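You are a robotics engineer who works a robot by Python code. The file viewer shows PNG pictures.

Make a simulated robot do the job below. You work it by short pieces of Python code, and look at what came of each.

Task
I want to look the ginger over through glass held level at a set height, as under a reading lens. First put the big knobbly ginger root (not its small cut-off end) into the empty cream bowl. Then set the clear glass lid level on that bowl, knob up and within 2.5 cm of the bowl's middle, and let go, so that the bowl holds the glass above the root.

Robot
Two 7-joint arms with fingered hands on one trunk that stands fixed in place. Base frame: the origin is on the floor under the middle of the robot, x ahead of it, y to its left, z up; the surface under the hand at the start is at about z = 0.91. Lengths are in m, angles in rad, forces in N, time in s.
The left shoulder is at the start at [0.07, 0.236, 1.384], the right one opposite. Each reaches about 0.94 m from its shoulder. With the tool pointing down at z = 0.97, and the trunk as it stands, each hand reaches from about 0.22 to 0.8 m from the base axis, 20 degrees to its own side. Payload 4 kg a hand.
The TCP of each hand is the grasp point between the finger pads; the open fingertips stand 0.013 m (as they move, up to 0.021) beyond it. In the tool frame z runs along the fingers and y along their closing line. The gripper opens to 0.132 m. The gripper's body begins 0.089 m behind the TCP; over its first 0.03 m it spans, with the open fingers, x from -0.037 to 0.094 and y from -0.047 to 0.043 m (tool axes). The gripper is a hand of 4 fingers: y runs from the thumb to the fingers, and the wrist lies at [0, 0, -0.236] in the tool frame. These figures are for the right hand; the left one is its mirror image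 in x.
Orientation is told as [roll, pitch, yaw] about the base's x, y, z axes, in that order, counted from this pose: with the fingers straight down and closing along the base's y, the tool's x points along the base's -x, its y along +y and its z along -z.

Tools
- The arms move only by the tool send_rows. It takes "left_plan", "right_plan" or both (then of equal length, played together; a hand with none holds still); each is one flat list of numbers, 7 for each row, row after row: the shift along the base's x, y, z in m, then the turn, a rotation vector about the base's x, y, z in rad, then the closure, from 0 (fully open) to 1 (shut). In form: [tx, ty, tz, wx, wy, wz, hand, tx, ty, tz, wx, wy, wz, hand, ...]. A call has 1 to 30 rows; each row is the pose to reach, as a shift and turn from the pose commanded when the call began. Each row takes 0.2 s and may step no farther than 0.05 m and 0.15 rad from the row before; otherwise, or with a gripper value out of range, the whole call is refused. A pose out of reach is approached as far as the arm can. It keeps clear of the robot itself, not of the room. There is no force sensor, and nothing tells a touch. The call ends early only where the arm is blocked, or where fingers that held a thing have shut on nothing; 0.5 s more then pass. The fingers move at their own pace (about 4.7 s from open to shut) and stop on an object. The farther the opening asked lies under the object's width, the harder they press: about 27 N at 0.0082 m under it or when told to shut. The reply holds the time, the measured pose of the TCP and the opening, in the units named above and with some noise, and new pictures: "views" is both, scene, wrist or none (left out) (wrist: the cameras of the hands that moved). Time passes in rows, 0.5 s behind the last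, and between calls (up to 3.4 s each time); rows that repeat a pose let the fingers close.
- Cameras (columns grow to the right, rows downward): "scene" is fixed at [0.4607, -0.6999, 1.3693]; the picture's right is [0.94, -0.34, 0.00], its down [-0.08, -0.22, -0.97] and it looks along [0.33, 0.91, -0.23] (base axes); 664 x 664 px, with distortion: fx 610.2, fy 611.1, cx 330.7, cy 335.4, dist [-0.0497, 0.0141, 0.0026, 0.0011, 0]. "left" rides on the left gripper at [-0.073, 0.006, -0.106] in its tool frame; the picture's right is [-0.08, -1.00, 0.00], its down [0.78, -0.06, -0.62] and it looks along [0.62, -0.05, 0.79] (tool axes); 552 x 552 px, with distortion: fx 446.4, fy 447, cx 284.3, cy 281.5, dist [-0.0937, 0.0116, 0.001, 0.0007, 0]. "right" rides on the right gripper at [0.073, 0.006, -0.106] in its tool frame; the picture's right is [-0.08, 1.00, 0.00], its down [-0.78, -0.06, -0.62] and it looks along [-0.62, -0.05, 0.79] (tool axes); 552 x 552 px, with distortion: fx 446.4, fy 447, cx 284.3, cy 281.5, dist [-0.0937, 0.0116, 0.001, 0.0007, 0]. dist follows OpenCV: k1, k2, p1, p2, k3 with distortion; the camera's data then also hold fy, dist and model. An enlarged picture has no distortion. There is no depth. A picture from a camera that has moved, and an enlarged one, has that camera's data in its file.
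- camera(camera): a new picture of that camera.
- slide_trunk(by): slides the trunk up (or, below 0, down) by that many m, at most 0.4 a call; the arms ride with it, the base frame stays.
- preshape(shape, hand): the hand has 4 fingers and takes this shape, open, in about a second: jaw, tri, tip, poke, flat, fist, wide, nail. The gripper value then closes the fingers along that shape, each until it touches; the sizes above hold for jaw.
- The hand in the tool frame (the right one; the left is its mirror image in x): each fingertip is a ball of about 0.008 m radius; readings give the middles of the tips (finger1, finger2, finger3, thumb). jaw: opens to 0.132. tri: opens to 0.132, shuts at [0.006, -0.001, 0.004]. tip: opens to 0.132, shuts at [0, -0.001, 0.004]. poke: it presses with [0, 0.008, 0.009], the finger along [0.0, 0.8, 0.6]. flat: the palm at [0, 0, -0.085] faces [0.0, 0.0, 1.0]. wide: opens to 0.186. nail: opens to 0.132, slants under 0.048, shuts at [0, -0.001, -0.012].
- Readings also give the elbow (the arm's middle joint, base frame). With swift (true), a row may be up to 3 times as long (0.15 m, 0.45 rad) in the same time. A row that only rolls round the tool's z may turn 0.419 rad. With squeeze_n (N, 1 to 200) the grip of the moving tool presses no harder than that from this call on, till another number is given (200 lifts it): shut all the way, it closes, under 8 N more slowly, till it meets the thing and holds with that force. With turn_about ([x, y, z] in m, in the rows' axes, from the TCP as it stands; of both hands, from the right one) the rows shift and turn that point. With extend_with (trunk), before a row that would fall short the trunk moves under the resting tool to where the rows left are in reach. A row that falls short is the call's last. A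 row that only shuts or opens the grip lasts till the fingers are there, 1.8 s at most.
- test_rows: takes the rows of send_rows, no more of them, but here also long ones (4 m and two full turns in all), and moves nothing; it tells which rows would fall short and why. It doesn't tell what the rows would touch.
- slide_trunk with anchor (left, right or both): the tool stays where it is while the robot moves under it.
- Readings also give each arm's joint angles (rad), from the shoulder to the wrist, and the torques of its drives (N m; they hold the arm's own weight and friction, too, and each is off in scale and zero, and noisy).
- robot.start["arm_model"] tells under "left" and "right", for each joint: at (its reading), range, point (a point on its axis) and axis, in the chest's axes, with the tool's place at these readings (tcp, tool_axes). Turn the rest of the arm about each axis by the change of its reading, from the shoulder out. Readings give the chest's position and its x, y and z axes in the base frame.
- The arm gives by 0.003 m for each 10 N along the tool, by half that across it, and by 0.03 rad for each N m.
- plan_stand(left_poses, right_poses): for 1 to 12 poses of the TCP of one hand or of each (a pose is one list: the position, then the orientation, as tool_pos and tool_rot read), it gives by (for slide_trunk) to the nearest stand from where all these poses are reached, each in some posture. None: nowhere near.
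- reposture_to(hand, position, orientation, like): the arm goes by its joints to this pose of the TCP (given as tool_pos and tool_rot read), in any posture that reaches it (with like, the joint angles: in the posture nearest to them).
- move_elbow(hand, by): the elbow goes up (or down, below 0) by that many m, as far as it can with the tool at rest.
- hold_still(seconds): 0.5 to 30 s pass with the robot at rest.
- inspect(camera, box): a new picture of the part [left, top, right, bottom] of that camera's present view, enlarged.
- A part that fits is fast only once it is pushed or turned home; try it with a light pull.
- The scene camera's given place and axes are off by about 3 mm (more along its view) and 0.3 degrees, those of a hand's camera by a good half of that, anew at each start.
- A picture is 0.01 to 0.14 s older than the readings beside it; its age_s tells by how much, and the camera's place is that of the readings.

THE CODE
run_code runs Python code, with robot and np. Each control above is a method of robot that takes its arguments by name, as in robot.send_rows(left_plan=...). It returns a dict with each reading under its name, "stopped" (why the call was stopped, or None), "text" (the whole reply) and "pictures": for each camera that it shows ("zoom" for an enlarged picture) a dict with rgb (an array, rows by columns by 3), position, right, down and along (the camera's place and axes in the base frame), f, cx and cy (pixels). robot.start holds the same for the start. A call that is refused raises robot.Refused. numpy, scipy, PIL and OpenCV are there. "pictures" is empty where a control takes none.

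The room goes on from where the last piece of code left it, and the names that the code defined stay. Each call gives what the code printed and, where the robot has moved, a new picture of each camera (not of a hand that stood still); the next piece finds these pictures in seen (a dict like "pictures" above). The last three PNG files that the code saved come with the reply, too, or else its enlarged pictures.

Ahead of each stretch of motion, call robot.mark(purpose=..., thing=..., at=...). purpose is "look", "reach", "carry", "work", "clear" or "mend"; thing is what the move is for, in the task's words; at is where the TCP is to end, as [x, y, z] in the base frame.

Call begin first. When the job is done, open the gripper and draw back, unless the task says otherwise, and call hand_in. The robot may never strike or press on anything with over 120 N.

Request:
begin()

```text
The code runs in /workdir/runs/start0.
clock: 0.0
left_tool_pos: [0.5964, 0.3528, 1.2625]
left_tool_rot: [0.0, -0.001, 0.001]
left_gripper_width: 0.1318
left_shape: jaw
left_fingertips: [[-0.0229, 0.0743, 0.005], [0.0003, 0.0743, 0.0056], [0.0229, 0.074, 0.0053], [-0.0009, -0.0764, 0.0042]]
left_joint angles: [2.314, 0.611, -2.323, 1.335, -1.463, 0.63, -2.611]
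left_joint torques: [20.77, -5.12, 7.59, -4.32, 0.19, -0.13, -0.02]
left_elbow: [0.3017, 0.4153, 1.5691]
right_tool_pos: [0.5413, -0.1503, 1.2877]
right_tool_rot: [-0.003, 0.002, -0.001]
right_gripper_width: 0.132
right_shape: jaw
right_fingertips: [[0.0233, 0.0745, 0.0052], [-0.0002, 0.074, 0.0043], [-0.0234, 0.074, 0.0045], [0.0004, -0.0747, 0.0045]]
right_joint angles: [2.304, 0.424, -2.005, 1.607, -1.461, 0.649, 1.073]
right_joint torques: [18.83, -0.4, 7.93, -5.12, -0.02, -0.13, -0.13]
right_elbow: [0.3239, -0.3532, 1.5949]
trunk travel left (down, up): [-0.863, 0.077]
chest position: [0.0055, 0.0015, 1.3841]
chest axes: [[1.0, 0.0, -0.0039], [0.0, 1.0, -0.0006], [0.0039, 0.0006, 1.0]]
at 0 s; pictures: scene, right, left
```

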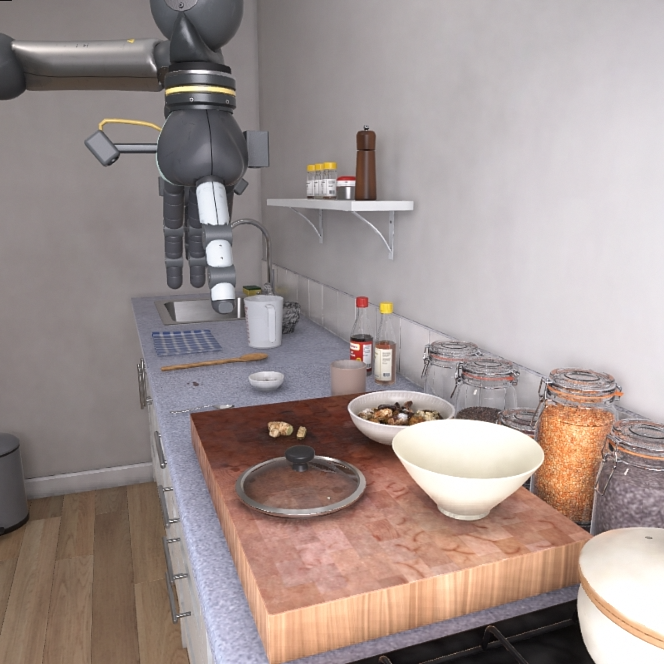

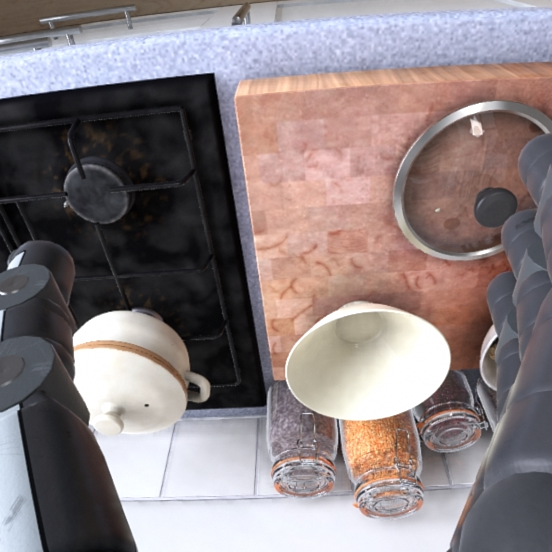

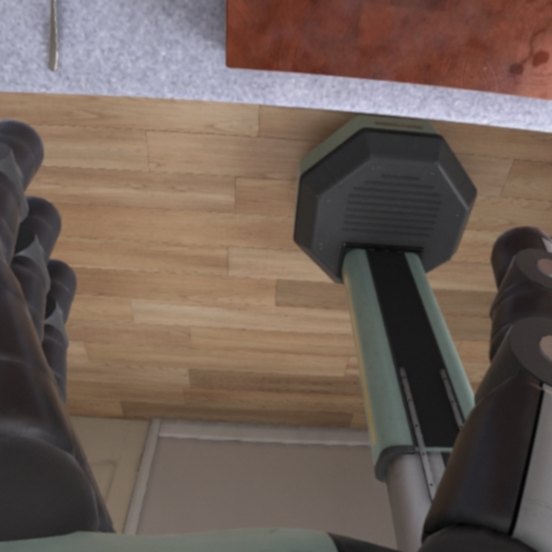

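```python
import numpy as np, cv2
from PIL import Image
S=robot.start
print(S.keys())
for k,p in S['pictures'].items():
    print(k,{a:(b if a!='rgb' else b.shape) for a,b in p.items()})
print(S['arm_model'])
z1=robot.inspect(camera='scene',box=[245,390,335,480])
z2=robot.inspect(camera='scene',box=[225,410,385,570])
z3=robot.inspect(camera='scene',box=[375,380,555,560])
print({a:(b if a!='rgb' else b.shape) for a,b in z1['pictures']['zoom'].items()})
```

```text
dict_keys(['stopped', 'text', 'clock', 'left_tool_pos', 'left_tool_rot', 'left_gripper_width', 'left_shape', 'left_fingertips', 'left_joint angles', 'left_joint torques', 'left_elbow', 'right_tool_pos', 'right_tool_rot', 'right_gripper_width', 'right_shape', 'right_fingertips', 'right_joint angles', 'right_joint torques', 'right_elbow', 'trunk travel left (down, up)', 'chest position', 'chest axes', 'pictures', 'arm_model'])
scene {'position': array([ 0.4607, -0.6999,  1.3693]), 'right': array([ 0.9396, -0.3424,  0.    ]), 'down': array([-0.0785, -0.2154, -0.9734]), 'along': array([ 0.3333,  0.9145, -0.2293]), 'f': 610.2, 'cx': 330.7, 'cy': 335.4, 'fy': 611.1, 'dist': array([-0.0497,  0.0141,  0.0026,  0.0011,  0.    ]), 'model': 'radial', 'age_s': 0.054, 'rgb': (664, 664, 3)}
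right {'position': array([ 0.4684, -0.144 ,  1.3942]), 'right': array([ 7.80e-02,  9.97e-01, -7.00e-04]), 'down': array([ 0.7862, -0.0611,  0.615 ]), 'along': array([ 0.6131, -0.0485, -0.7885]), 'f': 446.4, 'cx': 284.3, 'cy': 281.5, 'fy': 447.0, 'dist': array([-0.0937,  0.0116,  0.001 ,  0.0007,  0.    ]), 'model': 'radial', 'age_s': 0.031, 'rgb': (552, 552, 3)}
left {'position': array([0.6684, 0.3578, 1.3679]), 'right': array([ 0.0776, -0.997 ,  0.0016]), 'down': array([-0.7843, -0.0601,  0.6175]), 'along': array([-0.6156, -0.0492, -0.7866]), 'f': 446.4, 'cx': 284.3, 'cy': 281.5, 'fy': 447.0, 'dist': array([-0.0937,  0.0116,  0.001 ,  0.0007,  0.    ]), 'model': 'radial', 'age_s': 0.044, 'rgb': (552, 552, 3)}
{'left': {'at': [2.31431, 0.60999, -2.32338, 1.33588, -1.46189, 0.63041, -2.61066], 'range': [[-1.15192, 2.96706], [-0.40143, 2.56563], [-2.56563, 2.56563], [0.03491, 2.51327], [-1.46608, 1.46608], [-2.00713, 2.00713], [-3.00197, 3.00197]], 'point': [[0.0646, 0.1614, 0.0006], [0.0646, 0.2346, 0.0007], [0.1272, 0.2943, 0.0588], [0.2976, 0.4147, 0.1875], [0.5597, 0.311, 0.1832], [0.5836, 0.3509, 0.12], [0.584, 0.3509, 0.065]], 'axis': [[0.0, -1.0, -0.0006], [-0.6798, -0.0005, 0.7334], [-0.6011, -0.5725, -0.5575], [0.2089, 0.5608, -0.8012], [-0.4051, -0.696, -0.5928], [-0.8621, 0.5067, -0.0058], [-0.0071, -0.0007, 1.0]], 'slides': [False, False, False, False, False, False, False], 'tcp': [0.5853, 0.3511, -0.1163], 'tool_axes': [[-1.0, 0.0003, -0.0071], [0.0003, 1.0, 0.0007], [0.0071, 0.0007, -1.0]]}, 'right': {'at': [2.30349, 0.42429, -2.00521, 1.60832, -1.46102, 0.64944, 1.07303], 'range': [[-1.15192, 2.96706], [-0.40143, 2.56563], [-2.56563, 2.56563], [0.03491, 2.51327], [-1.46608, 1.46608], [-2.00713, 2.00713], [-3.00197, 3.00197]], 'point': [[0.0646, -0.1631, 0.0004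], [0.0646, -0.2364, 0.0004], [0.1349, -0.2793, 0.0642], [0.3166, -0.3536, 0.2111], [0.488, -0.1297, 0.2068], [0.5301, -0.1524, 0.1446], [0.5305, -0.1523, 0.0896]], 'axis': [[0.0, -1.0, -0.0006], [0.6717, 0.0005, -0.7408], [0.6751, -0.412, 0.6119], [-0.481, 0.3831, 0.7886], [0.6956, -0.3807, 0.6092], [0.4778, 0.8785, 0.0035], [0.0067, 0.0004, -1.0]], 'slides': [False, False, False, False, False, False, False], 'tcp': [0.5317, -0.1523, -0.0917], 'tool_axes': [[-1.0, 0.0003, -0.0067], [0.0003, 1.0, 0.0004], [0.0067, 0.0004, -1.0]]}}
{'position': array([ 0.4607, -0.6999,  1.3693]), 'right': array([ 0.9396, -0.3424,  0.    ]), 'down': array([-0.0785, -0.2154, -0.9734]), 'along': array([ 0.3333,  0.9145, -0.2293]), 'f': 4485.4, 'cx': 632.1, 'cy': -399.9, 'age_s': 0.054, 'rgb': (664, 664, 3)}
at 0 s; pictures: 002_zoom.png, 003_zoom.png, 004_zoom.png
```

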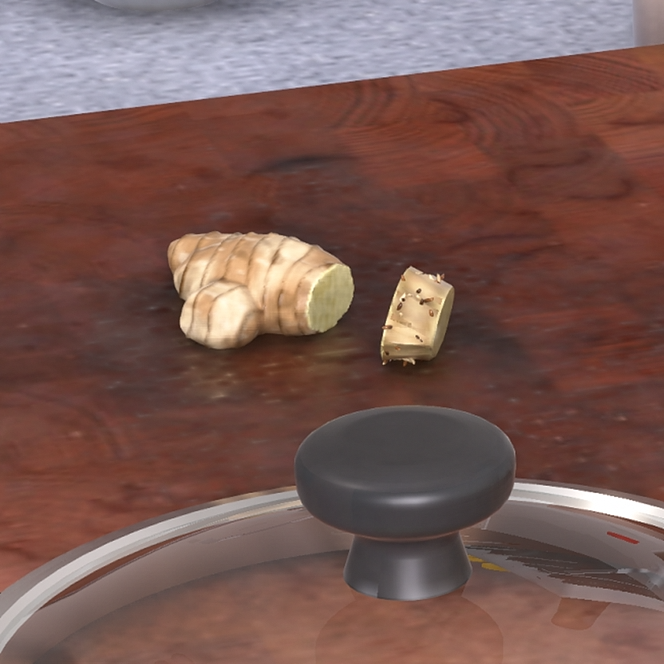

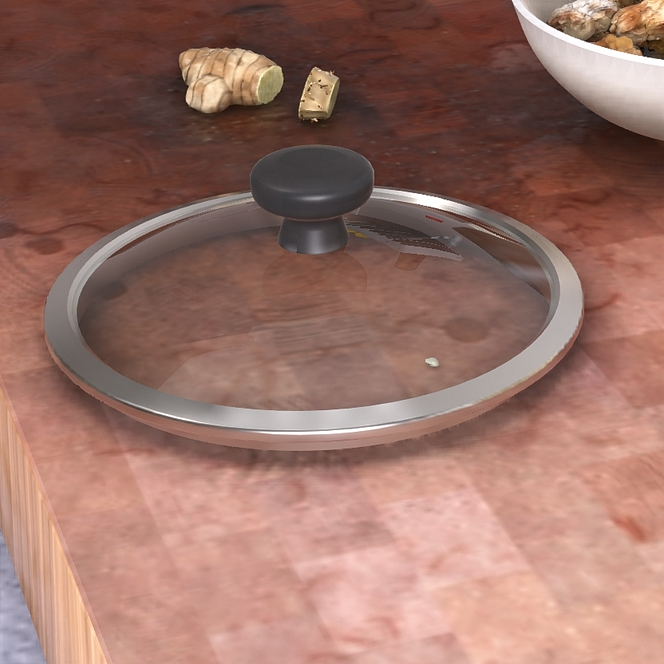

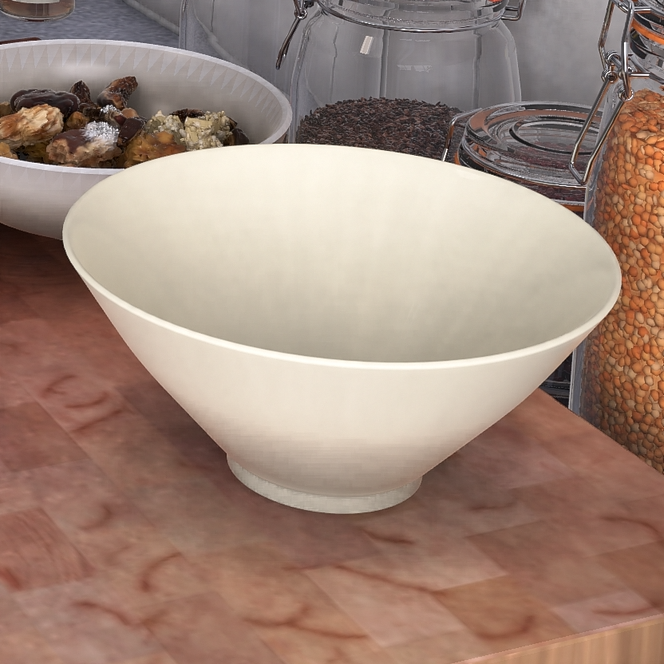

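```python
z4=robot.inspect(camera='right',box=[380,90,552,262])
z5=robot.inspect(camera='right',box=[275,265,465,455])
z6=robot.inspect(camera='right',box=[200,40,552,392])
Z=[z['pictures']['zoom'] for z in (z1,z2,z3,z4,z5,z6)]
for z in Z: print({a:(b if a!='rgb' else b.shape) for a,b in z.items()})
```

```text
{'position': array([ 0.4607, -0.6999,  1.3693]), 'right': array([ 0.9396, -0.3424,  0.    ]), 'down': array([-0.0785, -0.2154, -0.9734]), 'along': array([ 0.3333,  0.9145, -0.2293]), 'f': 4485.4, 'cx': 632.1, 'cy': -399.9, 'age_s': 0.054, 'rgb': (664, 664, 3)}
{'position': array([ 0.4607, -0.6999,  1.3693]), 'right': array([ 0.9396, -0.3424,  0.    ]), 'down': array([-0.0785, -0.2154, -0.9734]), 'along': array([ 0.3333,  0.9145, -0.2293]), 'f': 2514.8, 'cx': 439.2, 'cy': -306.9, 'age_s': 0.054, 'rgb': (664, 664, 3)}
{'position': array([ 0.4607, -0.6999,  1.3693]), 'right': array([ 0.9396, -0.3424,  0.    ]), 'down': array([-0.0785, -0.2154, -0.9734]), 'along': array([ 0.3333,  0.9145, -0.2293]), 'f': 2225.3, 'cx': -161.5, 'cy': -161.5, 'age_s': 0.054, 'rgb': (664, 664, 3)}
{'position': array([ 0.4684, -0.144 ,  1.3942]), 'right': array([ 7.80e-02,  9.97e-01, -7.00e-04]), 'down': array([ 0.7862, -0.0611,  0.615 ]), 'along': array([ 0.6131, -0.0485, -0.7885]), 'f': 1323.0, 'cx': -284.8, 'cy': 604.4, 'age_s': 0.031, 'rgb': (552, 552, 3)}
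{'position': array([ 0.4684, -0.144 ,  1.3942]), 'right': array([ 7.80e-02,  9.97e-01, -7.00e-04]), 'down': array([ 0.7862, -0.0611,  0.615 ]), 'along': array([ 0.6131, -0.0485, -0.7885]), 'f': 1261.0, 'cx': 26.8, 'cy': 48.0, 'age_s': 0.031, 'rgb': (552, 552, 3)}
{'position': array([ 0.4684, -0.144 ,  1.3942]), 'right': array([ 7.80e-02,  9.97e-01, -7.00e-04]), 'down': array([ 0.7862, -0.0611,  0.615 ]), 'along': array([ 0.6131, -0.0485, -0.7885]), 'f': 660.8, 'cx': 129.2, 'cy': 382.0, 'age_s': 0.031, 'rgb': (552, 552, 3)}
at 0 s; pictures: 005_zoom.png, 006_zoom.png, 007_zoom.png
```

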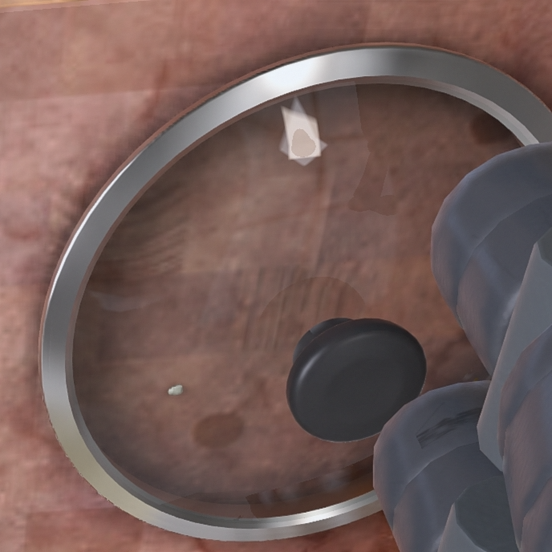

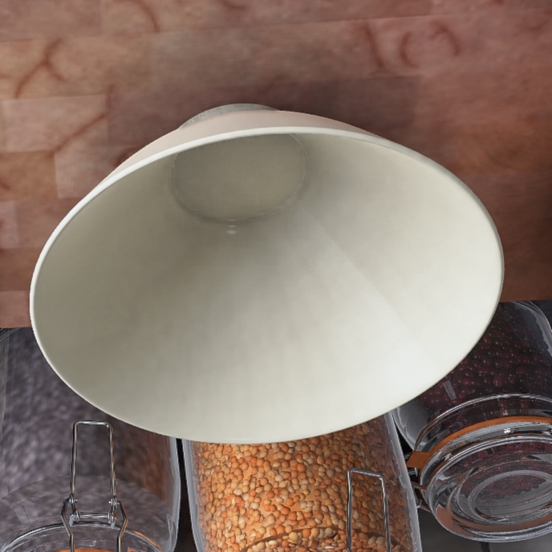

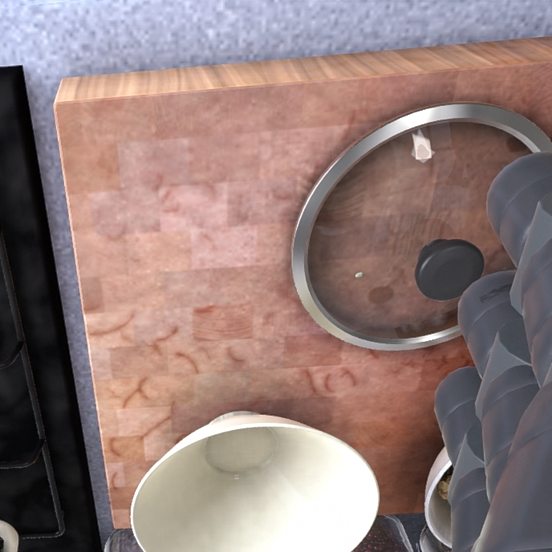

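```python
from scipy.optimize import least_squares
from scipy.spatial.transform import Rotation as Rot
def ray(p,uv):
    uv=np.array(uv,float)
    fy=p.get('fy',p['f'])
    if 'dist' in p:
        K=np.array([[p['f'],0,p['cx']],[0,fy,p['cy']],[0,0,1]])
        x,y=cv2.undistortPoints(uv.reshape(1,1,2),K,np.array(p['dist'],float)).ravel()
    else:
        x=(uv[0]-p['cx'])/p['f'];y=(uv[1]-p['cy'])/fy
    d=x*np.array(p['right'])+y*np.array(p['down'])+np.array(p['along'])
    return np.array(p['position']),d/np.linalg.norm(d)
def proj(p,P):
    P=np.atleast_2d(P)-p['position']
    c=np.stack([P@p['right'],P@p['down'],P@p['along']],1)
    fy=p.get('fy',p['f'])
    K=np.array([[p['f'],0,p['cx']],[0,fy,p['cy']],[0,0,1]])
    return cv2.projectPoints(c,np.zeros(3),np.zeros(3),K,np.array(p.get('dist',np.zeros(5)),float))[0].reshape(-1,2)
def onz(p,uv,z):
    o,d=ray(p,uv);return o+d*(z-o[2])/d[2]
def tri(*obs):
    A=np.zeros((3,3));b=np.zeros(3)
    rs=[ray(p,uv) for p,uv in obs]
    for o,d in rs:
        M=np.eye(3)-np.outer(d,d);A+=M;b+=M@o
    X=np.linalg.solve(A,b)
    return X,[np.linalg.norm(np.cross(X-o,d)) for o,d in rs]
def fitcircle(obs,x0):
    def res(x):
        r=[]
        for p,pts in obs:
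            for uv in pts:
                P=onz(p,uv,x[2]);r.append(np.hypot(P[0]-x[0],P[1]-x[1])-x[3])
        return r
    s=least_squares(res,x0);return s.x,np.round(s.fun*1000,1)
sc=S['pictures']['scene'];rc=S['pictures']['right'];lc=S['pictures']['left']
np.set_printoptions(precision=4,suppress=True)
print('corner',tri((sc,(268,615)),(Z[5],(55,103))))
print('corner2',tri((sc,(592,536)),(Z[5],(113,528))))
print('corner3',tri((sc,(190,413)),(lc,(226,66))))
print('speck',tri((Z[1],(432,362)),(Z[3],(175,390))))
print('knob',tri((Z[0],(405,452)),(Z[3],(358,385))))
print('bowl rim',fitcircle([(Z[2],[(63,232),(100,180),(200,149),(290,144),(400,153),(500,179),(580,217),(621,275),(590,326),(500,358),(400,367),(300,360),(200,338),(100,290)]),(Z[4],[(30,305),(50,242),(120,172),(200,138),(280,126),(380,138),(460,184),(504,265),(480,338),(400,405),(330,432),(240,443),(150,431),(70,388)])],[0.83,-0.1,1.05,0.1]))
print('lid rim',fitcircle([(Z[1],[(45,322),(75,259),(150,212),(230,193),(400,188),(480,207),(550,245),(583,305),(550,362),(450,414),(330,434),(200,422),(100,385)]),(Z[3],[(43,360),(60,270),(120,175),(200,104),(300,58),(400,46),(480,62),(540,100),(70,460),(150,521),(250,540),(350,524)])],[0.65,0.05,0.98,0.1]))
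print('knob top',fitcircle([(Z[0],[(296,460),(330,421),(400,405),(470,416),(514,460)]),(Z[3],[(287,390),(305,426),(340,441),(400,416),(426,368)])],[0.65,0.05,1.02,0.02]))
```

```text
corner (array([ 0.5785, -0.1985,  0.9699]), [np.float64(0.0001855311423594784), np.float64(0.00018553114235938595)])
corner2 (array([ 0.9746, -0.1998,  0.9727]), [np.float64(0.0004457988091158613), np.float64(0.00044579880911585224)])
corner3 (array([0.5812, 0.3997, 0.9675]), [np.float64(1.3747635004859568e-05), np.float64(1.374763500479333e-05)])
speck (array([0.7142, 0.0034, 0.969 ]), [np.float64(0.00035331346378361975), np.float64(0.0003533134637837643)])
knob (array([0.6854, 0.0413, 1.0244]), [np.float64(0.0007255172487365055), np.float64(0.0007255172487364892)])
bowl rim (array([ 0.8712, -0.0793,  1.0542,  0.095 ]), array([-0.6, -0.4, -0.2, -0.7,  0.2, -0.5,  0.4, -0.4, -0.5, -0.7, -0.2,
        0. ,  0.2, -0.1, -0.2, -0.8,  0.6,  1. ,  1. ,  0.5, -1.2,  0.1,
        0.2,  0.4,  0.7,  0.3,  0.5,  0.2]))
lid rim (array([0.6861, 0.0416, 0.9795, 0.0898]), array([-0.8, -1.6,  0.3, -1.3,  0.4,  0.1, -0.2,  0.4, -0.1,  0.3,  0.4,
       -1.8, -2.3, -0.5,  0.2,  0.5,  1.4,  1.6,  1.2,  1. ,  0.7,  0.3,
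       -0.7, -0.2,  0.9]))
knob top (array([0.6848, 0.0403, 1.0254, 0.0202]), array([-0.8, -0.6,  1.1,  0.1,  1.3,  1.3, -1.7, -0.9, -0.5,  0.5]))
at 0 s; pictures: none, as the robot has not moved
```

```python
for n,uv,z in [('tip',(170,252),0.98),('cut',(330,298),0.979),('knobside',(218,316),0.978),('mid',(255,275),0.98),('end',(417,316),0.979),('bot1',(218,348),0.971),('bot2',(300,335),0.971),('endbot',(405,360),0.97)]:
    print(n,onz(Z[0],uv,z))
AM=S['arm_model']
def fk(side,q,chest=None,pts=False):
    m=AM[side];R=np.eye(3);t=np.zeros(3);P=[]
    for i in range(7):
        a=np.array(m['axis'][i]);a=a/np.linalg.norm(a);p=np.array(m['point'][i])
        P.append(R@p+t)
        Ri=Rot.from_rotvec(a*(q[i]-m['at'][i])).as_matrix()
        t=R@(p-Ri@p)+t;R=R@Ri
    C=np.array(S['chest axes']).T;c=np.array(S['chest position']) if chest is None else chest
    pos=C@(R@np.array(m['tcp'])+t)+c
    Rt=C@R@np.array(m['tool_axes']).T
    if pts: return pos,Rt,[C@p+c for p in P]
    return pos,Rt
print(fk('left',S['left_joint angles']),fk('right',S['right_joint angles']))
R0=np.diag([-1.,1,-1])
def Rrpy(rpy): return Rot.from_euler('xyz',rpy).as_matrix()@R0
def rpy(R): return Rot.from_matrix(R@R0.T).as_euler('xyz')
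def Rt(az,tilt,roll=0):
    # tool z leans towards azimuth az by tilt ; roll about vertical before the lean
    return (Rot.from_euler('z',az,degrees=True)*Rot.from_euler('y',-tilt,degrees=True)*Rot.from_euler('z',roll,degrees=True)).as_matrix()@R0
for side,az in (('left',-21),('right',11)):
  for z in (1.01,1.09):
    for tilt in (25,30,35,40,45,50):
        r=robot.plan_stand(**{side+'_poses':[[0.871,-0.079,z]+list(map(float,rpy(Rt(az,tilt))))]})
        print(side,z,tilt,r['text'][:150].replace('\n',' | '))
```

```text
tip [0.697  0.2645 0.98  ]
cut [0.725  0.2268 0.979 ]
knobside [0.6988 0.2276 0.978 ]
mid [0.7119 0.2438 0.98  ]
end [0.7405 0.2098 0.979 ]
bot1 [0.6982 0.2259 0.971 ]
bot2 [0.7177 0.2268 0.971 ]
endbot [0.7366 0.207  0.97  ]
(array([0.5903, 0.3531, 1.2653]), array([[-1.    , -0.0013,  0.003 ],
       [-0.0013,  1.    , -0.0002],
       [-0.003 , -0.0002, -1.    ]])) (array([ 0.5373, -0.1508,  1.2909]), array([[-1.    ,  0.001 ,  0.0043],
       [ 0.001 ,  1.    ,  0.0002],
       [-0.0043,  0.0002, -1.    ]]))
left 1.01 25 by: None
left 1.01 30 by: None
left 1.01 35 by: None
left 1.01 40 by: None
left 1.01 45 by: None
left 1.01 50 by: None
left 1.09 25 by: None
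left 1.09 30 by: None
left 1.09 35 by: None
left 1.09 40 by: None
left 1.09 45 by: None
left 1.09 50 by: None
right 1.01 25 by: None
right 1.01 30 by: None
right 1.01 35 by: None
right 1.01 40 by: -0.2
right 1.01 45 by: -0.2
right 1.01 50 by: -0.2
right 1.09 25 by: None
right 1.09 30 by: None
right 1.09 35 by: None
right 1.09 40 by: -0.1
right 1.09 45 by: -0.1
right 1.09 50 by: -0.1
at 0 s; pictures: scene
```

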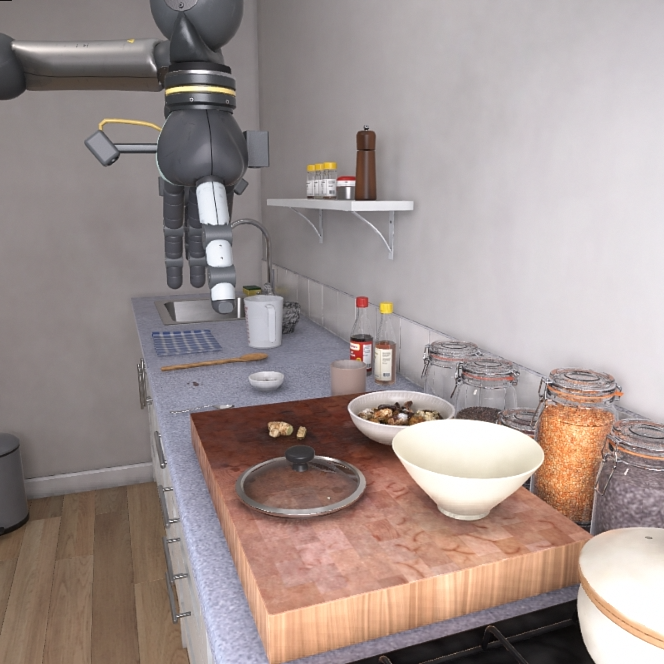

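```python
zh=robot.inspect(camera='scene',box=[60,80,300,320])['pictures']['zoom']
zk=robot.inspect(camera='scene',box=[270,430,330,490])['pictures']['zoom']
zg=robot.inspect(camera='scene',box=[258,400,318,460])['pictures']['zoom']
for z in (zh,zk,zg): print(z['f'],z['cx'],z['cy'])
```

```text
1647.9 746.8 705.0
6737.4 672.2 -1043.4
6737.4 804.4 -711.8
at 0 s; pictures: 033_zoom.png, 034_zoom.png, 035_zoom.png
```

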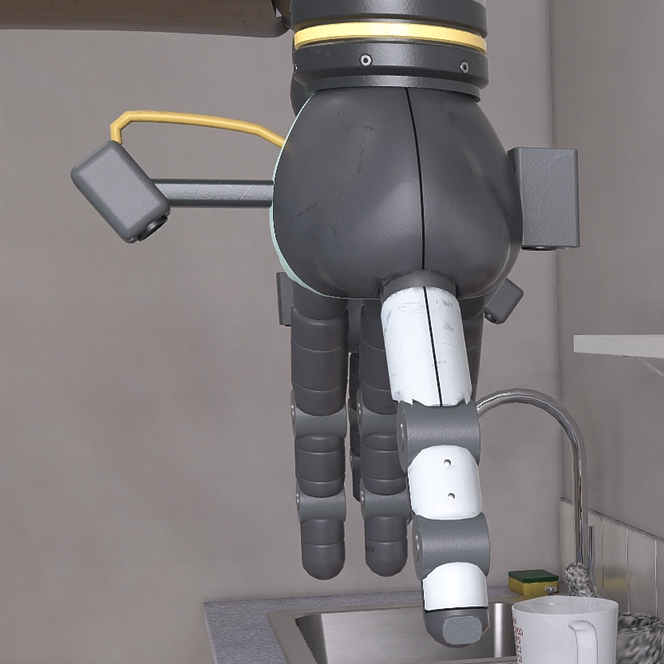

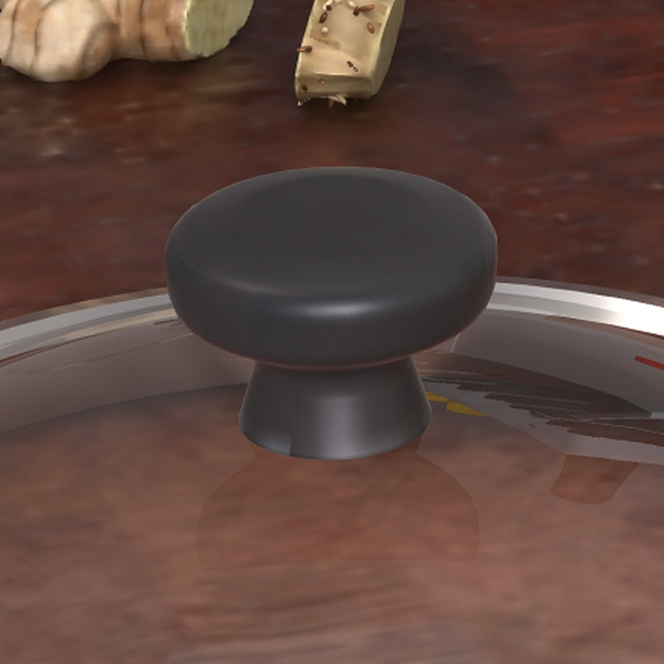

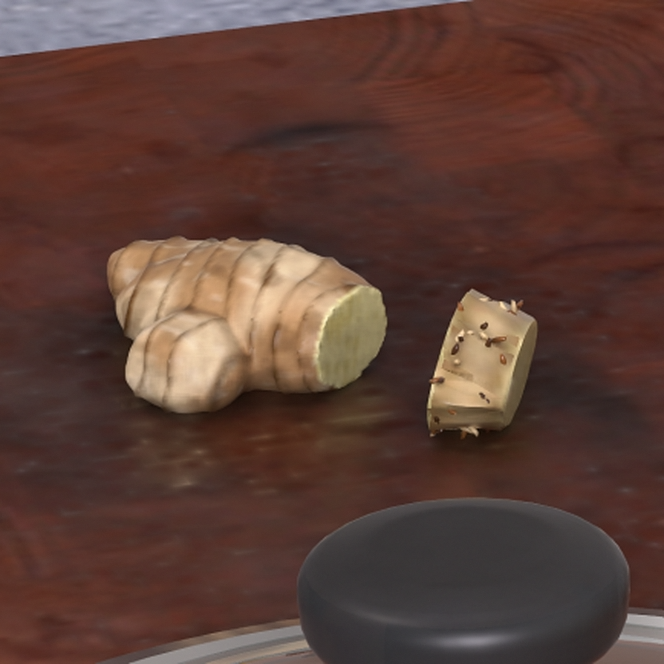

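```python
c0=np.array(S['chest position'])
def ik(side,P,R,q0,dz=0,margin=0.0,w=0.002):
    rg=np.array(AM[side]['range']);lo=rg[:,0]+margin;hi=rg[:,1]-margin
    q0=np.clip(q0,lo+1e-4,hi-1e-4)
    def res(q):
        p,Rr=fk(side,q,c0+[0.004,0,dz-0.003])
        return np.r_[p-P,0.3*Rot.from_matrix(Rr@R.T).as_rotvec(),w*(q-q0)]
    s=least_squares(res,q0,bounds=(lo,hi),max_nfev=60)
    return s.x,np.linalg.norm(s.fun[:6])
import time
t0=time.time()
qr=np.array(S['right_joint angles']);ql=np.array(S['left_joint angles'])
for side,az,q0 in (('right',11,qr),('left',-21,ql)):
  for z in (1.0,1.09):
    for dz in (-0.1,-0.2):
      for tilt in ((30,35,40,45) if side=='right' else (45,50,55,60)):
        q,e=ik(side,np.array([0.871,-0.079,z]),Rt(az,tilt),q0,dz)
        print(side,z,dz,tilt,np.round(q,2),round(e,4))
print(time.time()-t0)
```

```text
right 1.0 -0.1 30 [ 1.61 -0.18 -2.57  0.27 -0.62  0.64  0.86] 0.0025
right 1.0 -0.1 35 [ 1.69 -0.04 -2.36  0.57 -0.63  0.33  0.81] 0.0001
right 1.0 -0.1 40 [ 1.71  0.06 -2.26  0.76 -0.6   0.12  0.79] 0.0
right 1.0 -0.1 45 [ 1.72  0.12 -2.24  0.9  -0.53 -0.03  0.8 ] 0.0
right 1.0 -0.2 30 [ 1.77 -0.18 -2.57  0.3  -0.71  0.75  0.84] 0.0032
right 1.0 -0.2 35 [ 1.86 -0.05 -2.37  0.6  -0.72  0.45  0.82] 0.0001
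right 1.0 -0.2 40 [ 1.88  0.06 -2.24  0.79 -0.71  0.22  0.8 ] 0.0
right 1.0 -0.2 45 [ 1.88  0.14 -2.2   0.94 -0.65  0.06  0.81] 0.0
right 1.09 -0.1 30 [ 1.76 -0.18 -2.57  0.3  -0.7   0.74  0.84] 0.0026
right 1.09 -0.1 35 [ 1.85 -0.04 -2.36  0.61 -0.71  0.43  0.82] 0.0001
right 1.09 -0.1 40 [ 1.86  0.07 -2.24  0.8  -0.7   0.21  0.8 ] 0.0
right 1.09 -0.1 45 [ 1.87  0.14 -2.2   0.94 -0.64  0.05  0.81] 0.0
right 1.09 -0.2 30 [ 1.91 -0.17 -2.57  0.33 -0.78  0.83  0.81] 0.0133
right 1.09 -0.2 35 [ 1.98 -0.11 -2.54  0.51 -0.68  0.7   0.91] 0.0001
right 1.09 -0.2 40 [ 2.    0.01 -2.28  0.7  -0.77  0.4   0.79] 0.0001
right 1.09 -0.2 45 [ 2.01  0.11 -2.19  0.88 -0.74  0.2   0.8 ] 0.0
left 1.0 -0.1 45 [ 1.57 -0.3  -2.42  0.34 -0.47  0.29 -2.31] 0.0002
left 1.0 -0.1 50 [ 1.59 -0.18 -2.2   0.57 -0.46  0.03 -2.45] 0.0001
left 1.0 -0.1 55 [ 1.59 -0.11 -2.18  0.71 -0.37 -0.12 -2.45] 0.0
left 1.0 -0.1 60 [ 1.59 -0.07 -2.2   0.8  -0.28 -0.24 -2.45] 0.0
left 1.0 -0.2 45 [ 1.76 -0.26 -2.29  0.45 -0.61  0.32 -2.37] 0.0001
left 1.0 -0.2 50 [ 1.78 -0.14 -2.14  0.67 -0.58  0.08 -2.42] 0.0
left 1.0 -0.2 55 [ 1.78 -0.07 -2.12  0.82 -0.5  -0.07 -2.41] 0.0
left 1.0 -0.2 60 [ 1.77 -0.02 -2.12  0.92 -0.41 -0.2  -2.41] 0.0
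left 1.09 -0.1 45 [ 1.74 -0.26 -2.28  0.45 -0.6   0.31 -2.37] 0.0001
left 1.09 -0.1 50 [ 1.76 -0.14 -2.15  0.67 -0.57  0.07 -2.42] 0.0
left 1.09 -0.1 55 [ 1.76 -0.07 -2.12  0.81 -0.49 -0.08 -2.41] 0.0
left 1.09 -0.1 60 [ 1.75 -0.02 -2.13  0.91 -0.4  -0.2  -2.41] 0.0
left 1.09 -0.2 45 [ 1.89 -0.31 -2.45  0.38 -0.58  0.55 -2.23] 0.0002
left 1.09 -0.2 50 [ 1.91 -0.17 -2.15  0.6  -0.67  0.23 -2.4 ] 0.0001
left 1.09 -0.2 55 [ 1.91 -0.08 -2.08  0.79 -0.61  0.04 -2.4 ] 0.0
left 1.09 -0.2 60 [ 1.9  -0.01 -2.07  0.91 -0.53 -0.1  -2.39] 0.0
1.489678144454956
at 0 s; pictures: none, as the robot has not moved
```

```python
def row(P0,Ra,P,R,h): return list(np.array(P)-P0)+list(Rot.from_matrix(R@Ra.T).as_rotvec())+[h]
PL=np.array(S['left_tool_pos']);RL=Rrpy(S['left_tool_rot'])
PR=np.array(S['right_tool_pos']);RR=Rrpy(S['right_tool_rot'])
for dz in (0,-0.1,-0.15,-0.2):
  for yaw in (-53,-40,127):
    q,e=ik('left',np.array([0.709,0.245,0.985]),Rt(0,0,yaw),ql+np.r_[np.zeros(6),2.2 if yaw>0 else 0],dz);print(dz,yaw,np.round(q,2),round(e,4))
for yaw in (-53,127):
    plan=row(PL,RL,[0.709,0.245,1.2],Rt(0,0,yaw),0.4)+row(PL,RL,[0.709,0.245,0.985+0.15],Rt(0,0,yaw),0.4)
    print(yaw,robot.test_rows(left_plan=list(map(float,plan)))['text'])
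for tilt in (42,45,48,51,55):
    plan=row(PL,RL,[0.80,-0.05,1.12+0.15],Rt(-21,tilt),0.4)+row(PL,RL,[0.865,-0.077,1.03+0.15],Rt(-21,tilt),0.4)
    print(tilt,robot.test_rows(left_plan=list(map(float,plan)))['text'])
for tilt in (30,33,36,40):
    plan=row(PR,RR,[0.80,-0.09,1.12+0.15],Rt(11,tilt),0.4)+row(PR,RR,[0.871,-0.079,1.09+0.15],Rt(11,tilt),0.4)
    print('R',tilt,robot.test_rows(right_plan=list(map(float,plan)))['text'])
```

```text
0 -53 [ 1.79  0.22 -2.57  1.04 -0.73  0.57 -3.  ] 0.0317
0 -40 [ 1.69  0.15 -2.55  0.78 -0.86  0.72 -3.  ] 0.0001
0 127 [ 1.64  0.16 -2.41  0.68 -1.02  0.66 -0.24] 0.0001
-0.1 -53 [ 1.99  0.24 -2.57  1.16 -0.81  0.66 -3.  ] 0.0341
-0.1 -40 [ 1.9   0.18 -2.57  0.91 -0.94  0.8  -3.  ] 0.0016
-0.1 127 [ 1.82  0.19 -2.39  0.78 -1.16  0.71 -0.28] 0.0001
-0.15 -53 [ 2.08  0.25 -2.57  1.19 -0.85  0.7  -3.  ] 0.0383
-0.15 -40 [ 2.    0.19 -2.57  0.97 -0.98  0.83 -3.  ] 0.0072
-0.15 127 [ 1.91  0.16 -2.44  0.78 -1.21  0.8  -0.31] 0.0001
-0.2 -53 [ 2.17  0.25 -2.57  1.22 -0.88  0.75 -3.  ] 0.0447
-0.2 -40 [ 2.09  0.19 -2.57  1.01 -1.01  0.86 -3.  ] 0.0151
-0.2 127 [ 1.99  0.12 -2.54  0.75 -1.22  0.94 -0.33] 0.0001
-53 left hand would fall short: row 1, 2 (row 1: joint 3, 7 at its end (1 is at the shoulder); short by 0.06 m and 0.332 rad; another posture of the arm reaches the last pose; with extend_with the robot looks for a place from which the rows are in reach)
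left fingertips at the last pose, as now bent (base frame): [[0.779, 0.27, 1.131], [0.765, 0.288, 1.131], [0.751, 0.307, 1.131], [0.645, 0.198, 1.132]]
127 every row is in reach
left fingertips at the last pose, as now bent (base frame): [[0.633, 0.218, 1.131], [0.647, 0.199, 1.131], [0.661, 0.181, 1.131], [0.767, 0.29, 1.132]]
42 every row is in reach
left fingertips at the last pose, as now bent (base frame): [[0.908, -0.016, 1.192], [0.892, -0.01, 1.177], [0.876, -0.004, 1.162], [0.837, -0.15, 1.178]]
45 every row is in reach
left fingertips at the last pose, as now bent (base frame): [[0.907, -0.016, 1.193], [0.892, -0.01, 1.177], [0.877, -0.004, 1.161], [0.837, -0.15, 1.178]]
48 every row is in reach
left fingertips at the last pose, as now bent (base frame): [[0.907, -0.016, 1.194], [0.892, -0.01, 1.177], [0.878, -0.005, 1.16], [0.838, -0.15, 1.178]]
51 every row is in reach
left fingertips at the last pose, as now bent (base frame): [[0.906, -0.016, 1.195], [0.892, -0.01, 1.178], [0.879, -0.005, 1.16], [0.838, -0.15, 1.178]]
55 every row is in reach
left fingertips at the last pose, as now bent (base frame): [[0.905, -0.015, 1.197], [0.893, -0.01, 1.178], [0.88, -0.006, 1.159], [0.838, -0.15, 1.178]]
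R 30 right hand would fall short: row 2 (row 2: joint 3 at its end (1 is at the shoulder); short by 0.011 m and 0.0 rad; another posture of the arm reaches the last pose; with extend_with the robot looks for a place from which the rows are in reach)
right fingertips at the last pose, as now bent (base frame): [[0.839, -0.011, 1.225], [0.858, -0.007, 1.236], [0.878, -0.003, 1.248], [0.886, -0.153, 1.237]]
R 33 every row is in reach
right fingertips at the last pose, as now bent (base frame): [[0.839, -0.011, 1.224], [0.858, -0.007, 1.237], [0.877, -0.003, 1.249], [0.887, -0.153, 1.237]]
R 36 every row is in reach
right fingertips at the last pose, as now bent (base frame): [[0.84, -0.011, 1.223], [0.859, -0.007, 1.237], [0.877, -0.003, 1.25], [0.887, -0.153, 1.237]]
R 40 every row is in reach
right fingertips at the last pose, as now bent (base frame): [[0.842, -0.01, 1.222], [0.859, -0.007, 1.237], [0.876, -0.004, 1.252], [0.887, -0.153, 1.237]]
at 0 s; pictures: scene
```

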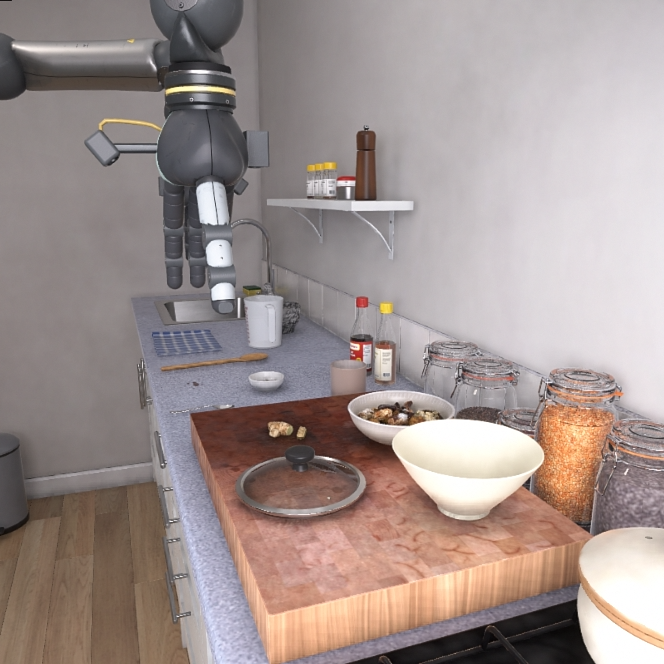

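```python
from scipy.interpolate import CubicSpline, PchipInterpolator
from scipy.spatial.transform import Slerp
def state(r,side): return np.array(r[side+'_tool_pos']),Rrpy(r[side+'_tool_rot'])
def path(P0,Ra,h0,wps,vmax=0.04,wmax=0.14,ease=True):
    # wps: list of (P,R,h); smooth rows through them
    Ps=np.array([P0]+[w[0] for w in wps],float);Rs=Rot.from_matrix([Ra]+[w[1] for w in wps]);hs=[h0]+[w[2] for w in wps]
    d=[max(np.linalg.norm(Ps[i+1]-Ps[i])/vmax,(Rs[i+1]*Rs[i].inv()).magnitude()/wmax,1e-3) for i in range(len(wps))]
    t=np.r_[0,np.cumsum(d)];T=t[-1]
    fp=PchipInterpolator(t,Ps);fr=Slerp(t,Rs)
    n=int(np.ceil(T))
    while True:
        w=np.ones(n)
        if ease and n>=3: w[0]=0.5;w[-1]=0.4
        if ease and n>=6: w[-2]=0.75
        s=np.clip(np.cumsum(w)/w.sum()*T,0,T)
        P=fp(s);R=fr(s)
        dp=np.linalg.norm(np.diff(np.vstack([P0,P]),axis=0),axis=1).max()
        Rall=fr(np.r_[0,s]);dr=(Rall[1:]*Rall[:-1].inv()).magnitude().max()
        if dp<=min(vmax*1.2,0.049) and dr<=min(wmax*1.05,0.149):break
        n+=1
    return [[float(v) for v in row(np.array(P0),Ra,P[i],R[i].as_matrix(),np.interp(s[i],t,hs))] for i in range(n)]
def flat(rows): return [v for r in rows for v in r]
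def show(r,side):
    print({k:r[k] for k in r if k.startswith(side) or k in('stopped','clock','chest position')})
robot.mark(purpose='reach',thing='big knobbly ginger root',at=[0.709,0.245,0.982])
r=robot.slide_trunk(by=-0.15)
show(r,'left');show(r,'right')
P,R=state(r,'left')
cmdL=(np.array([0.703,0.252,1.06]),Rt(0,0,122),0.4)
rows=path(P,R,0,[cmdL])
t=robot.test_rows(left_plan=flat(rows))['text'];print(len(rows),t)
if 'every row' in t:
    r=robot.send_rows(left_plan=flat(rows));show(r,'left')
```

```text
{'stopped': None, 'clock': 2.5, 'left_tool_pos': [0.5941, 0.3516, 1.1127], 'left_tool_rot': [-0.002, 0.001, 0.001], 'left_gripper_width': 0.1318, 'left_shape': 'jaw', 'left_fingertips': [[-0.0229, 0.0743, 0.005], [0.0003, 0.0743, 0.0056], [0.0229, 0.074, 0.0053], [-0.0009, -0.0764, 0.0042]], 'left_joint angles': [2.314, 0.609, -2.323, 1.335, -1.463, 0.632, -2.611], 'left_joint torques': [20.29, -4.7, 7.11, -4.76, 0.17, -0.24, -0.02], 'left_elbow': [0.307, 0.4146, 1.4238], 'chest position': [0.0048, 0.0008, 1.2335]}
{'stopped': None, 'clock': 2.5, 'right_tool_pos': [0.5407, -0.1518, 1.1385], 'right_tool_rot': [-0.003, 0.002, -0.001], 'right_gripper_width': 0.132, 'right_shape': 'jaw', 'right_fingertips': [[0.0233, 0.0745, 0.0052], [-0.0002, 0.074, 0.0043], [-0.0234, 0.074, 0.0045], [0.0004, -0.0747, 0.0045]], 'right_joint angles': [2.306, 0.424, -2.009, 1.607, -1.459, 0.651, 1.072], 'right_joint torques': [18.15, -0.14, 7.69, -5.28, 0.05, -0.19, -0.15], 'right_elbow': [0.3249, -0.3518, 1.4456], 'chest position': [0.0048, 0.0008, 1.2335]}
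16 every row is in reach
left fingertips at the last pose, as now bent (base frame): [[0.627, 0.233, 1.056], [0.64, 0.213, 1.056], [0.652, 0.194, 1.055], [0.767, 0.292, 1.056]]
{'stopped': None, 'clock': 6.3, 'left_tool_pos': [0.7054, 0.2523, 1.06], 'left_tool_rot': [0.004, 0.001, 2.127], 'left_gripper_width': 0.0783, 'left_shape': 'jaw', 'left_fingertips': [[-0.0233, 0.0473, 0.0066], [0.0003, 0.047, 0.0063], [0.023, 0.0471, 0.0056], [-0.0003, -0.0482, 0.004]], 'left_joint angles': [2.009, 0.117, -2.525, 0.702, -1.326, 0.953, -0.527], 'left_joint torques': [26.28, -0.26, 3.05, -6.08, 0.03, -0.14, -0.01], 'left_elbow': [0.3943, 0.2567, 1.3593], "left joints allow a turn about the tool's z of": [2.443, -3.665], 'chest position': [0.0051, -0.0009, 1.2337]}
at 6 s; pictures: scene, right, left
```

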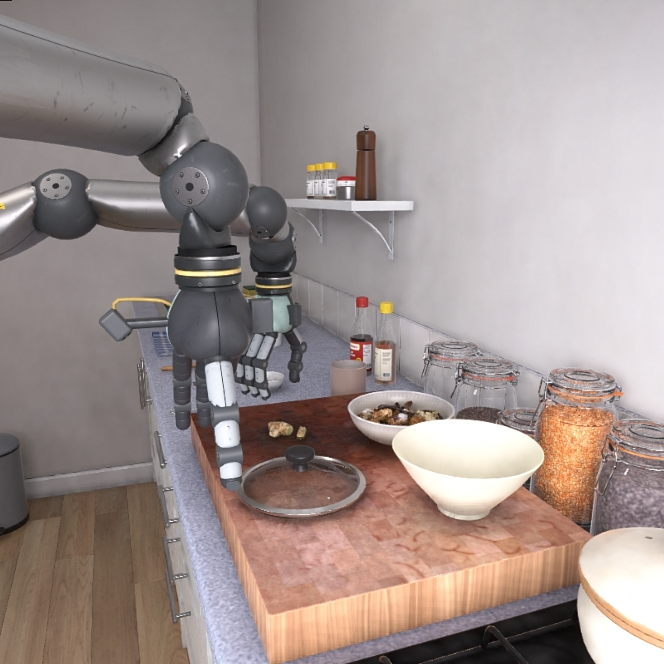

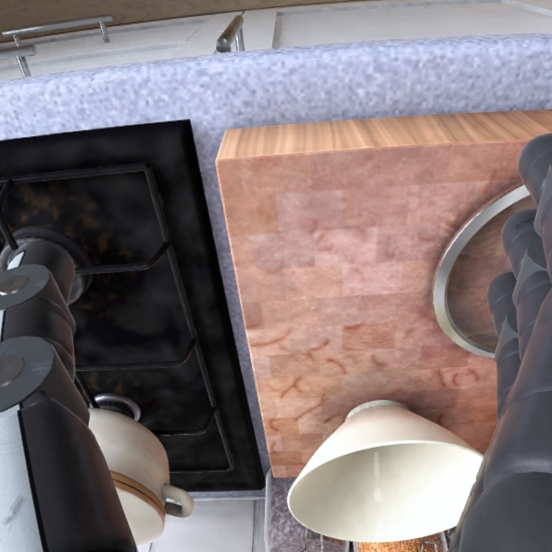

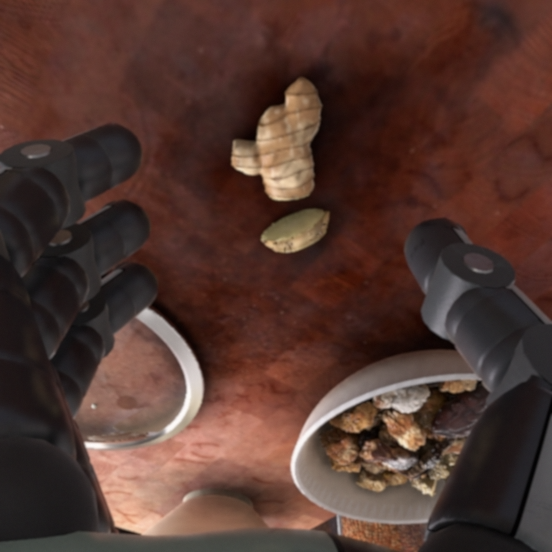

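```python
L1=seen['left'];R1=seen['right']
zl=robot.inspect(camera='left',box=[185,65,385,265])['pictures']['zoom']
def ortho(p,cx,cy,z,half=0.06,n=720,grid=0.01):
    xs=cx+np.linspace(-half,half,n);ys=cy+np.linspace(half,-half,n)
    X,Y=np.meshgrid(xs,ys);uv=proj(p,np.stack([X.ravel(),Y.ravel(),np.full(n*n,z)],1)).astype(np.float32)
    im=cv2.remap(np.ascontiguousarray(p['rgb']),uv[:,0].reshape(n,n),uv[:,1].reshape(n,n),cv2.INTER_CUBIC)
    f=lambda x,y:(int(round((x-cx+half)/(2*half)*(n-1))),int(round((cy+half-y)/(2*half)*(n-1))))
    for g in np.arange(np.ceil((cx-half)/grid)*grid,cx+half,grid):
        cv2.line(im,f(g,cy-half),f(g,cy+half),(90,160,90),1);cv2.putText(im,'%.2f'%g,(f(g,cy)[0]+2,12),0,0.4,(255,255,0),1)
    for g in np.arange(np.ceil((cy-half)/grid)*grid,cy+half,grid):
        cv2.line(im,f(cx-half,g),f(cx+half,g),(90,160,90),1);cv2.putText(im,'%.2f'%g,(2,f(cx,g)[1]-2),0,0.4,(255,255,0),1)
    return im,f
im,f=ortho(zl,0.71,0.24,0.98)
Image.fromarray(im).save('o1.png');Image.fromarray(zl['rgb']).save('o2.png')
print(tri((Z[0],(170,248)),(L1,(302,79))),tri((Z[0],(215,312)),(L1,(238,156))),tri((Z[0],(417,316)),(L1,(296,231))))
```

```text
(array([0.6966, 0.2765, 0.9757]), [np.float64(0.003378137660038344), np.float64(0.0033781376600384655)]) (array([0.6948, 0.2327, 0.9762]), [np.float64(0.004577404337496954), np.float64(0.004577404337496779)]) (array([0.7392, 0.2162, 0.975 ]), [np.float64(0.003406270191866772), np.float64(0.003406270191866767)])
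at 6 s; pictures: o1.png, o2.png
```

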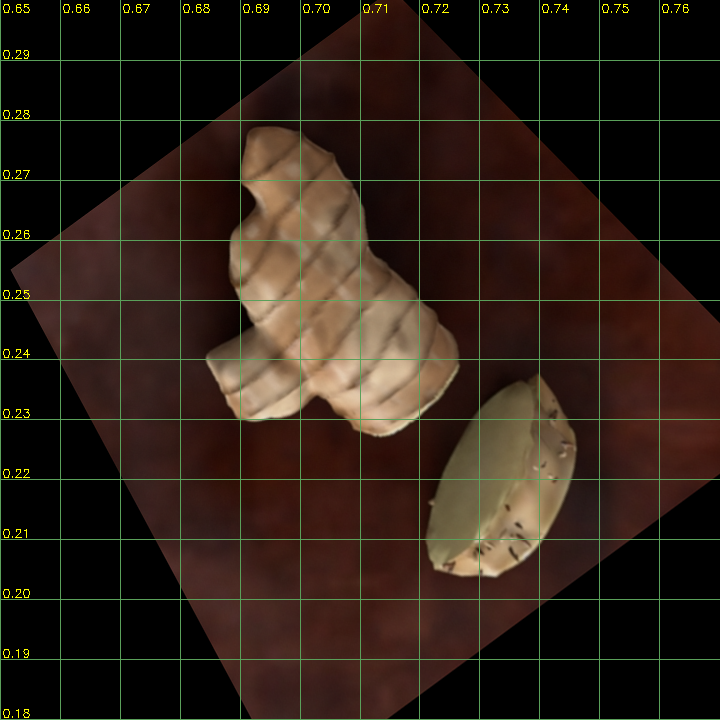

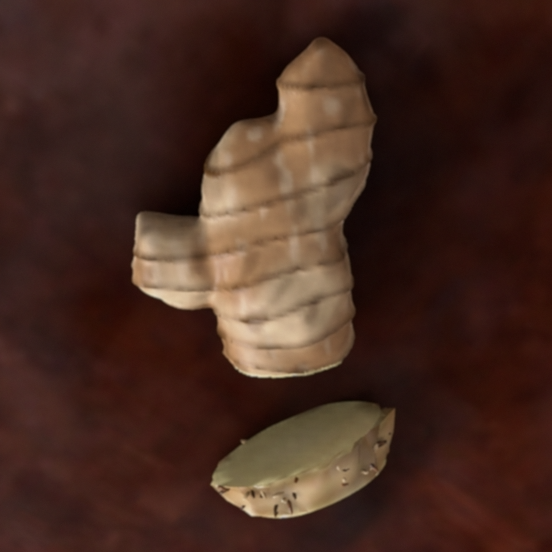

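```python
zc=robot.inspect(camera='right',box=[170,100,290,220])['pictures']['zoom']
zf=robot.inspect(camera='scene',box=[225,330,345,450])['pictures']['zoom']
zf2=robot.inspect(camera='scene',box=[150,380,280,510])['pictures']['zoom']
def drawtips(p,r,sides,name):
    im=p['rgb'].copy()
    for side in sides:
        P,R=state(r,side)
        for tp in r[side+'_fingertips']:
            X=P+R@np.array(tp);uv=proj(p,X)[0];rad=p['f']*0.008/((X-p['position'])@p['along'])
            cv2.circle(im,(int(uv[0]),int(uv[1])),int(rad),(0,255,0),1)
    Image.fromarray(im).save(name)
Image.fromarray(zc['rgb']).save('a.png');drawtips(zf,r,['left'],'b.png');drawtips(zf2,r,['right'],'c.png')
print(tri((Z[5],(55,103)),(R1,(215,161))))
```

```text
(array([ 0.5787, -0.1987,  0.9696]), [np.float64(0.00019853248773453968), np.float64(0.00019853248773453369)])
at 6 s; pictures: a.png, b.png, c.png
```

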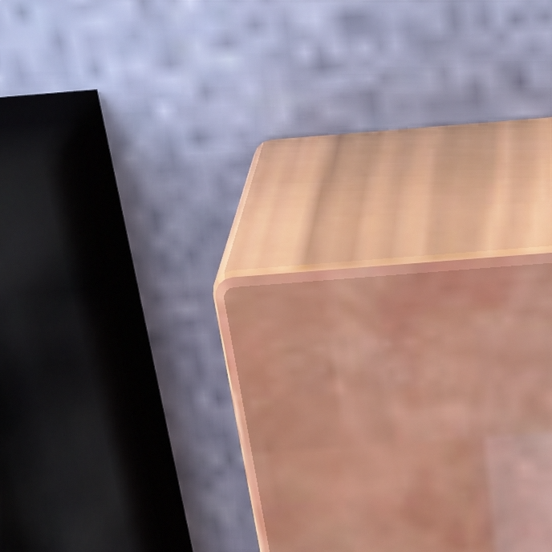

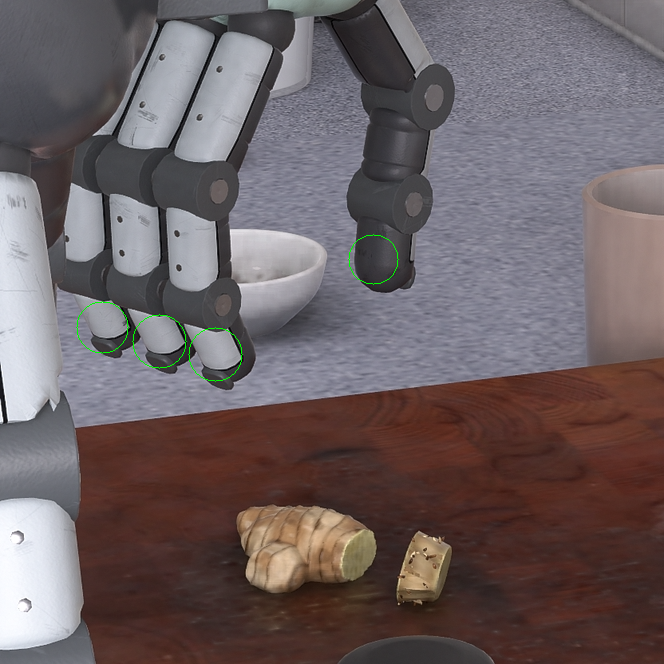

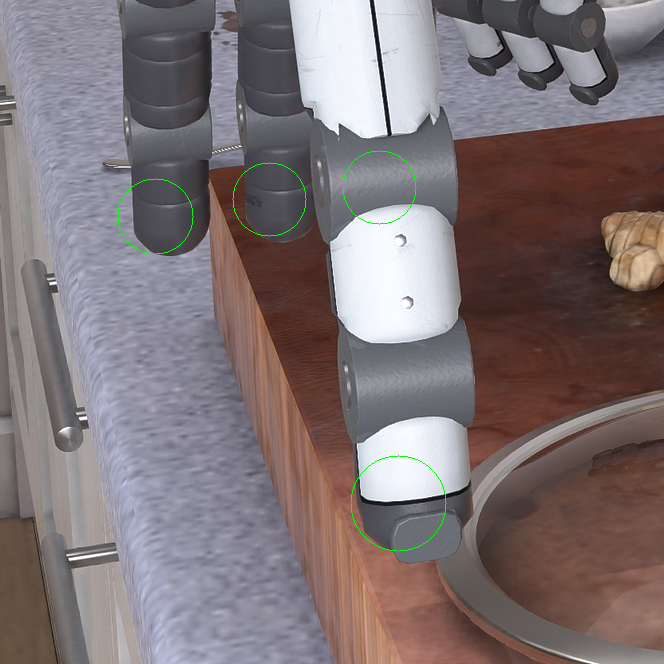

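```python
PLc=np.array([0.7045,0.2522,1.06]);RLc=cmdL[1];hL=0.4
def goL(wps,extra=None,vmax=0.04,wmax=0.14,**kw):
    global PLc,RLc,hL,r
    rows=path(PLc,RLc,hL,wps,vmax,wmax)
    if extra:
        for h in extra: rows.append(rows[-1][:6]+[h])
    t=robot.test_rows(left_plan=flat(rows))['text'];print(len(rows),t.split('\n')[0])
    if 'every row' not in t: return
    r=robot.send_rows(left_plan=flat(rows),**kw);show(r,'left')
    PLc=np.array(wps[-1][0],float);RLc=wps[-1][1];hL=rows[-1][6]
robot.mark(purpose='reach',thing='big knobbly ginger root',at=[0.701,0.253,0.988])
goL([([0.701,0.253,1.02],Rt(0,0,113),0.56),([0.701,0.253,0.988],Rt(0,0,113),0.56)],vmax=0.018)
zf=robot.inspect(camera='scene',box=[225,360,335,470])['pictures']['zoom']
```

```text
5 every row is in reach
{'stopped': None, 'clock': 8.4, 'left_tool_pos': [0.6965, 0.2527, 0.9876], 'left_tool_rot': [0.007, -0.001, 1.974], 'left_gripper_width': 0.0576, 'left_shape': 'jaw', 'left_fingertips': [[-0.0224, 0.0376, 0.0046], [-0.0001, 0.0365, 0.0045], [0.0229, 0.0368, 0.005], [-0.0001, -0.0373, 0.0035]], 'left_joint angles': [1.941, 0.227, -2.395, 0.874, -1.218, 0.742, -0.539], 'left_joint torques': [25.76, -0.11, 4.57, -6.12, -0.07, -0.04, -0.02], 'left_elbow': [0.4, 0.2946, 1.3374], "left joints allow a turn about the tool's z of": [2.618, -3.665], 'chest position': [0.005, -0.0006, 1.2337]}
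at 8 s; pictures: scene, left, 058_zoom.png
```

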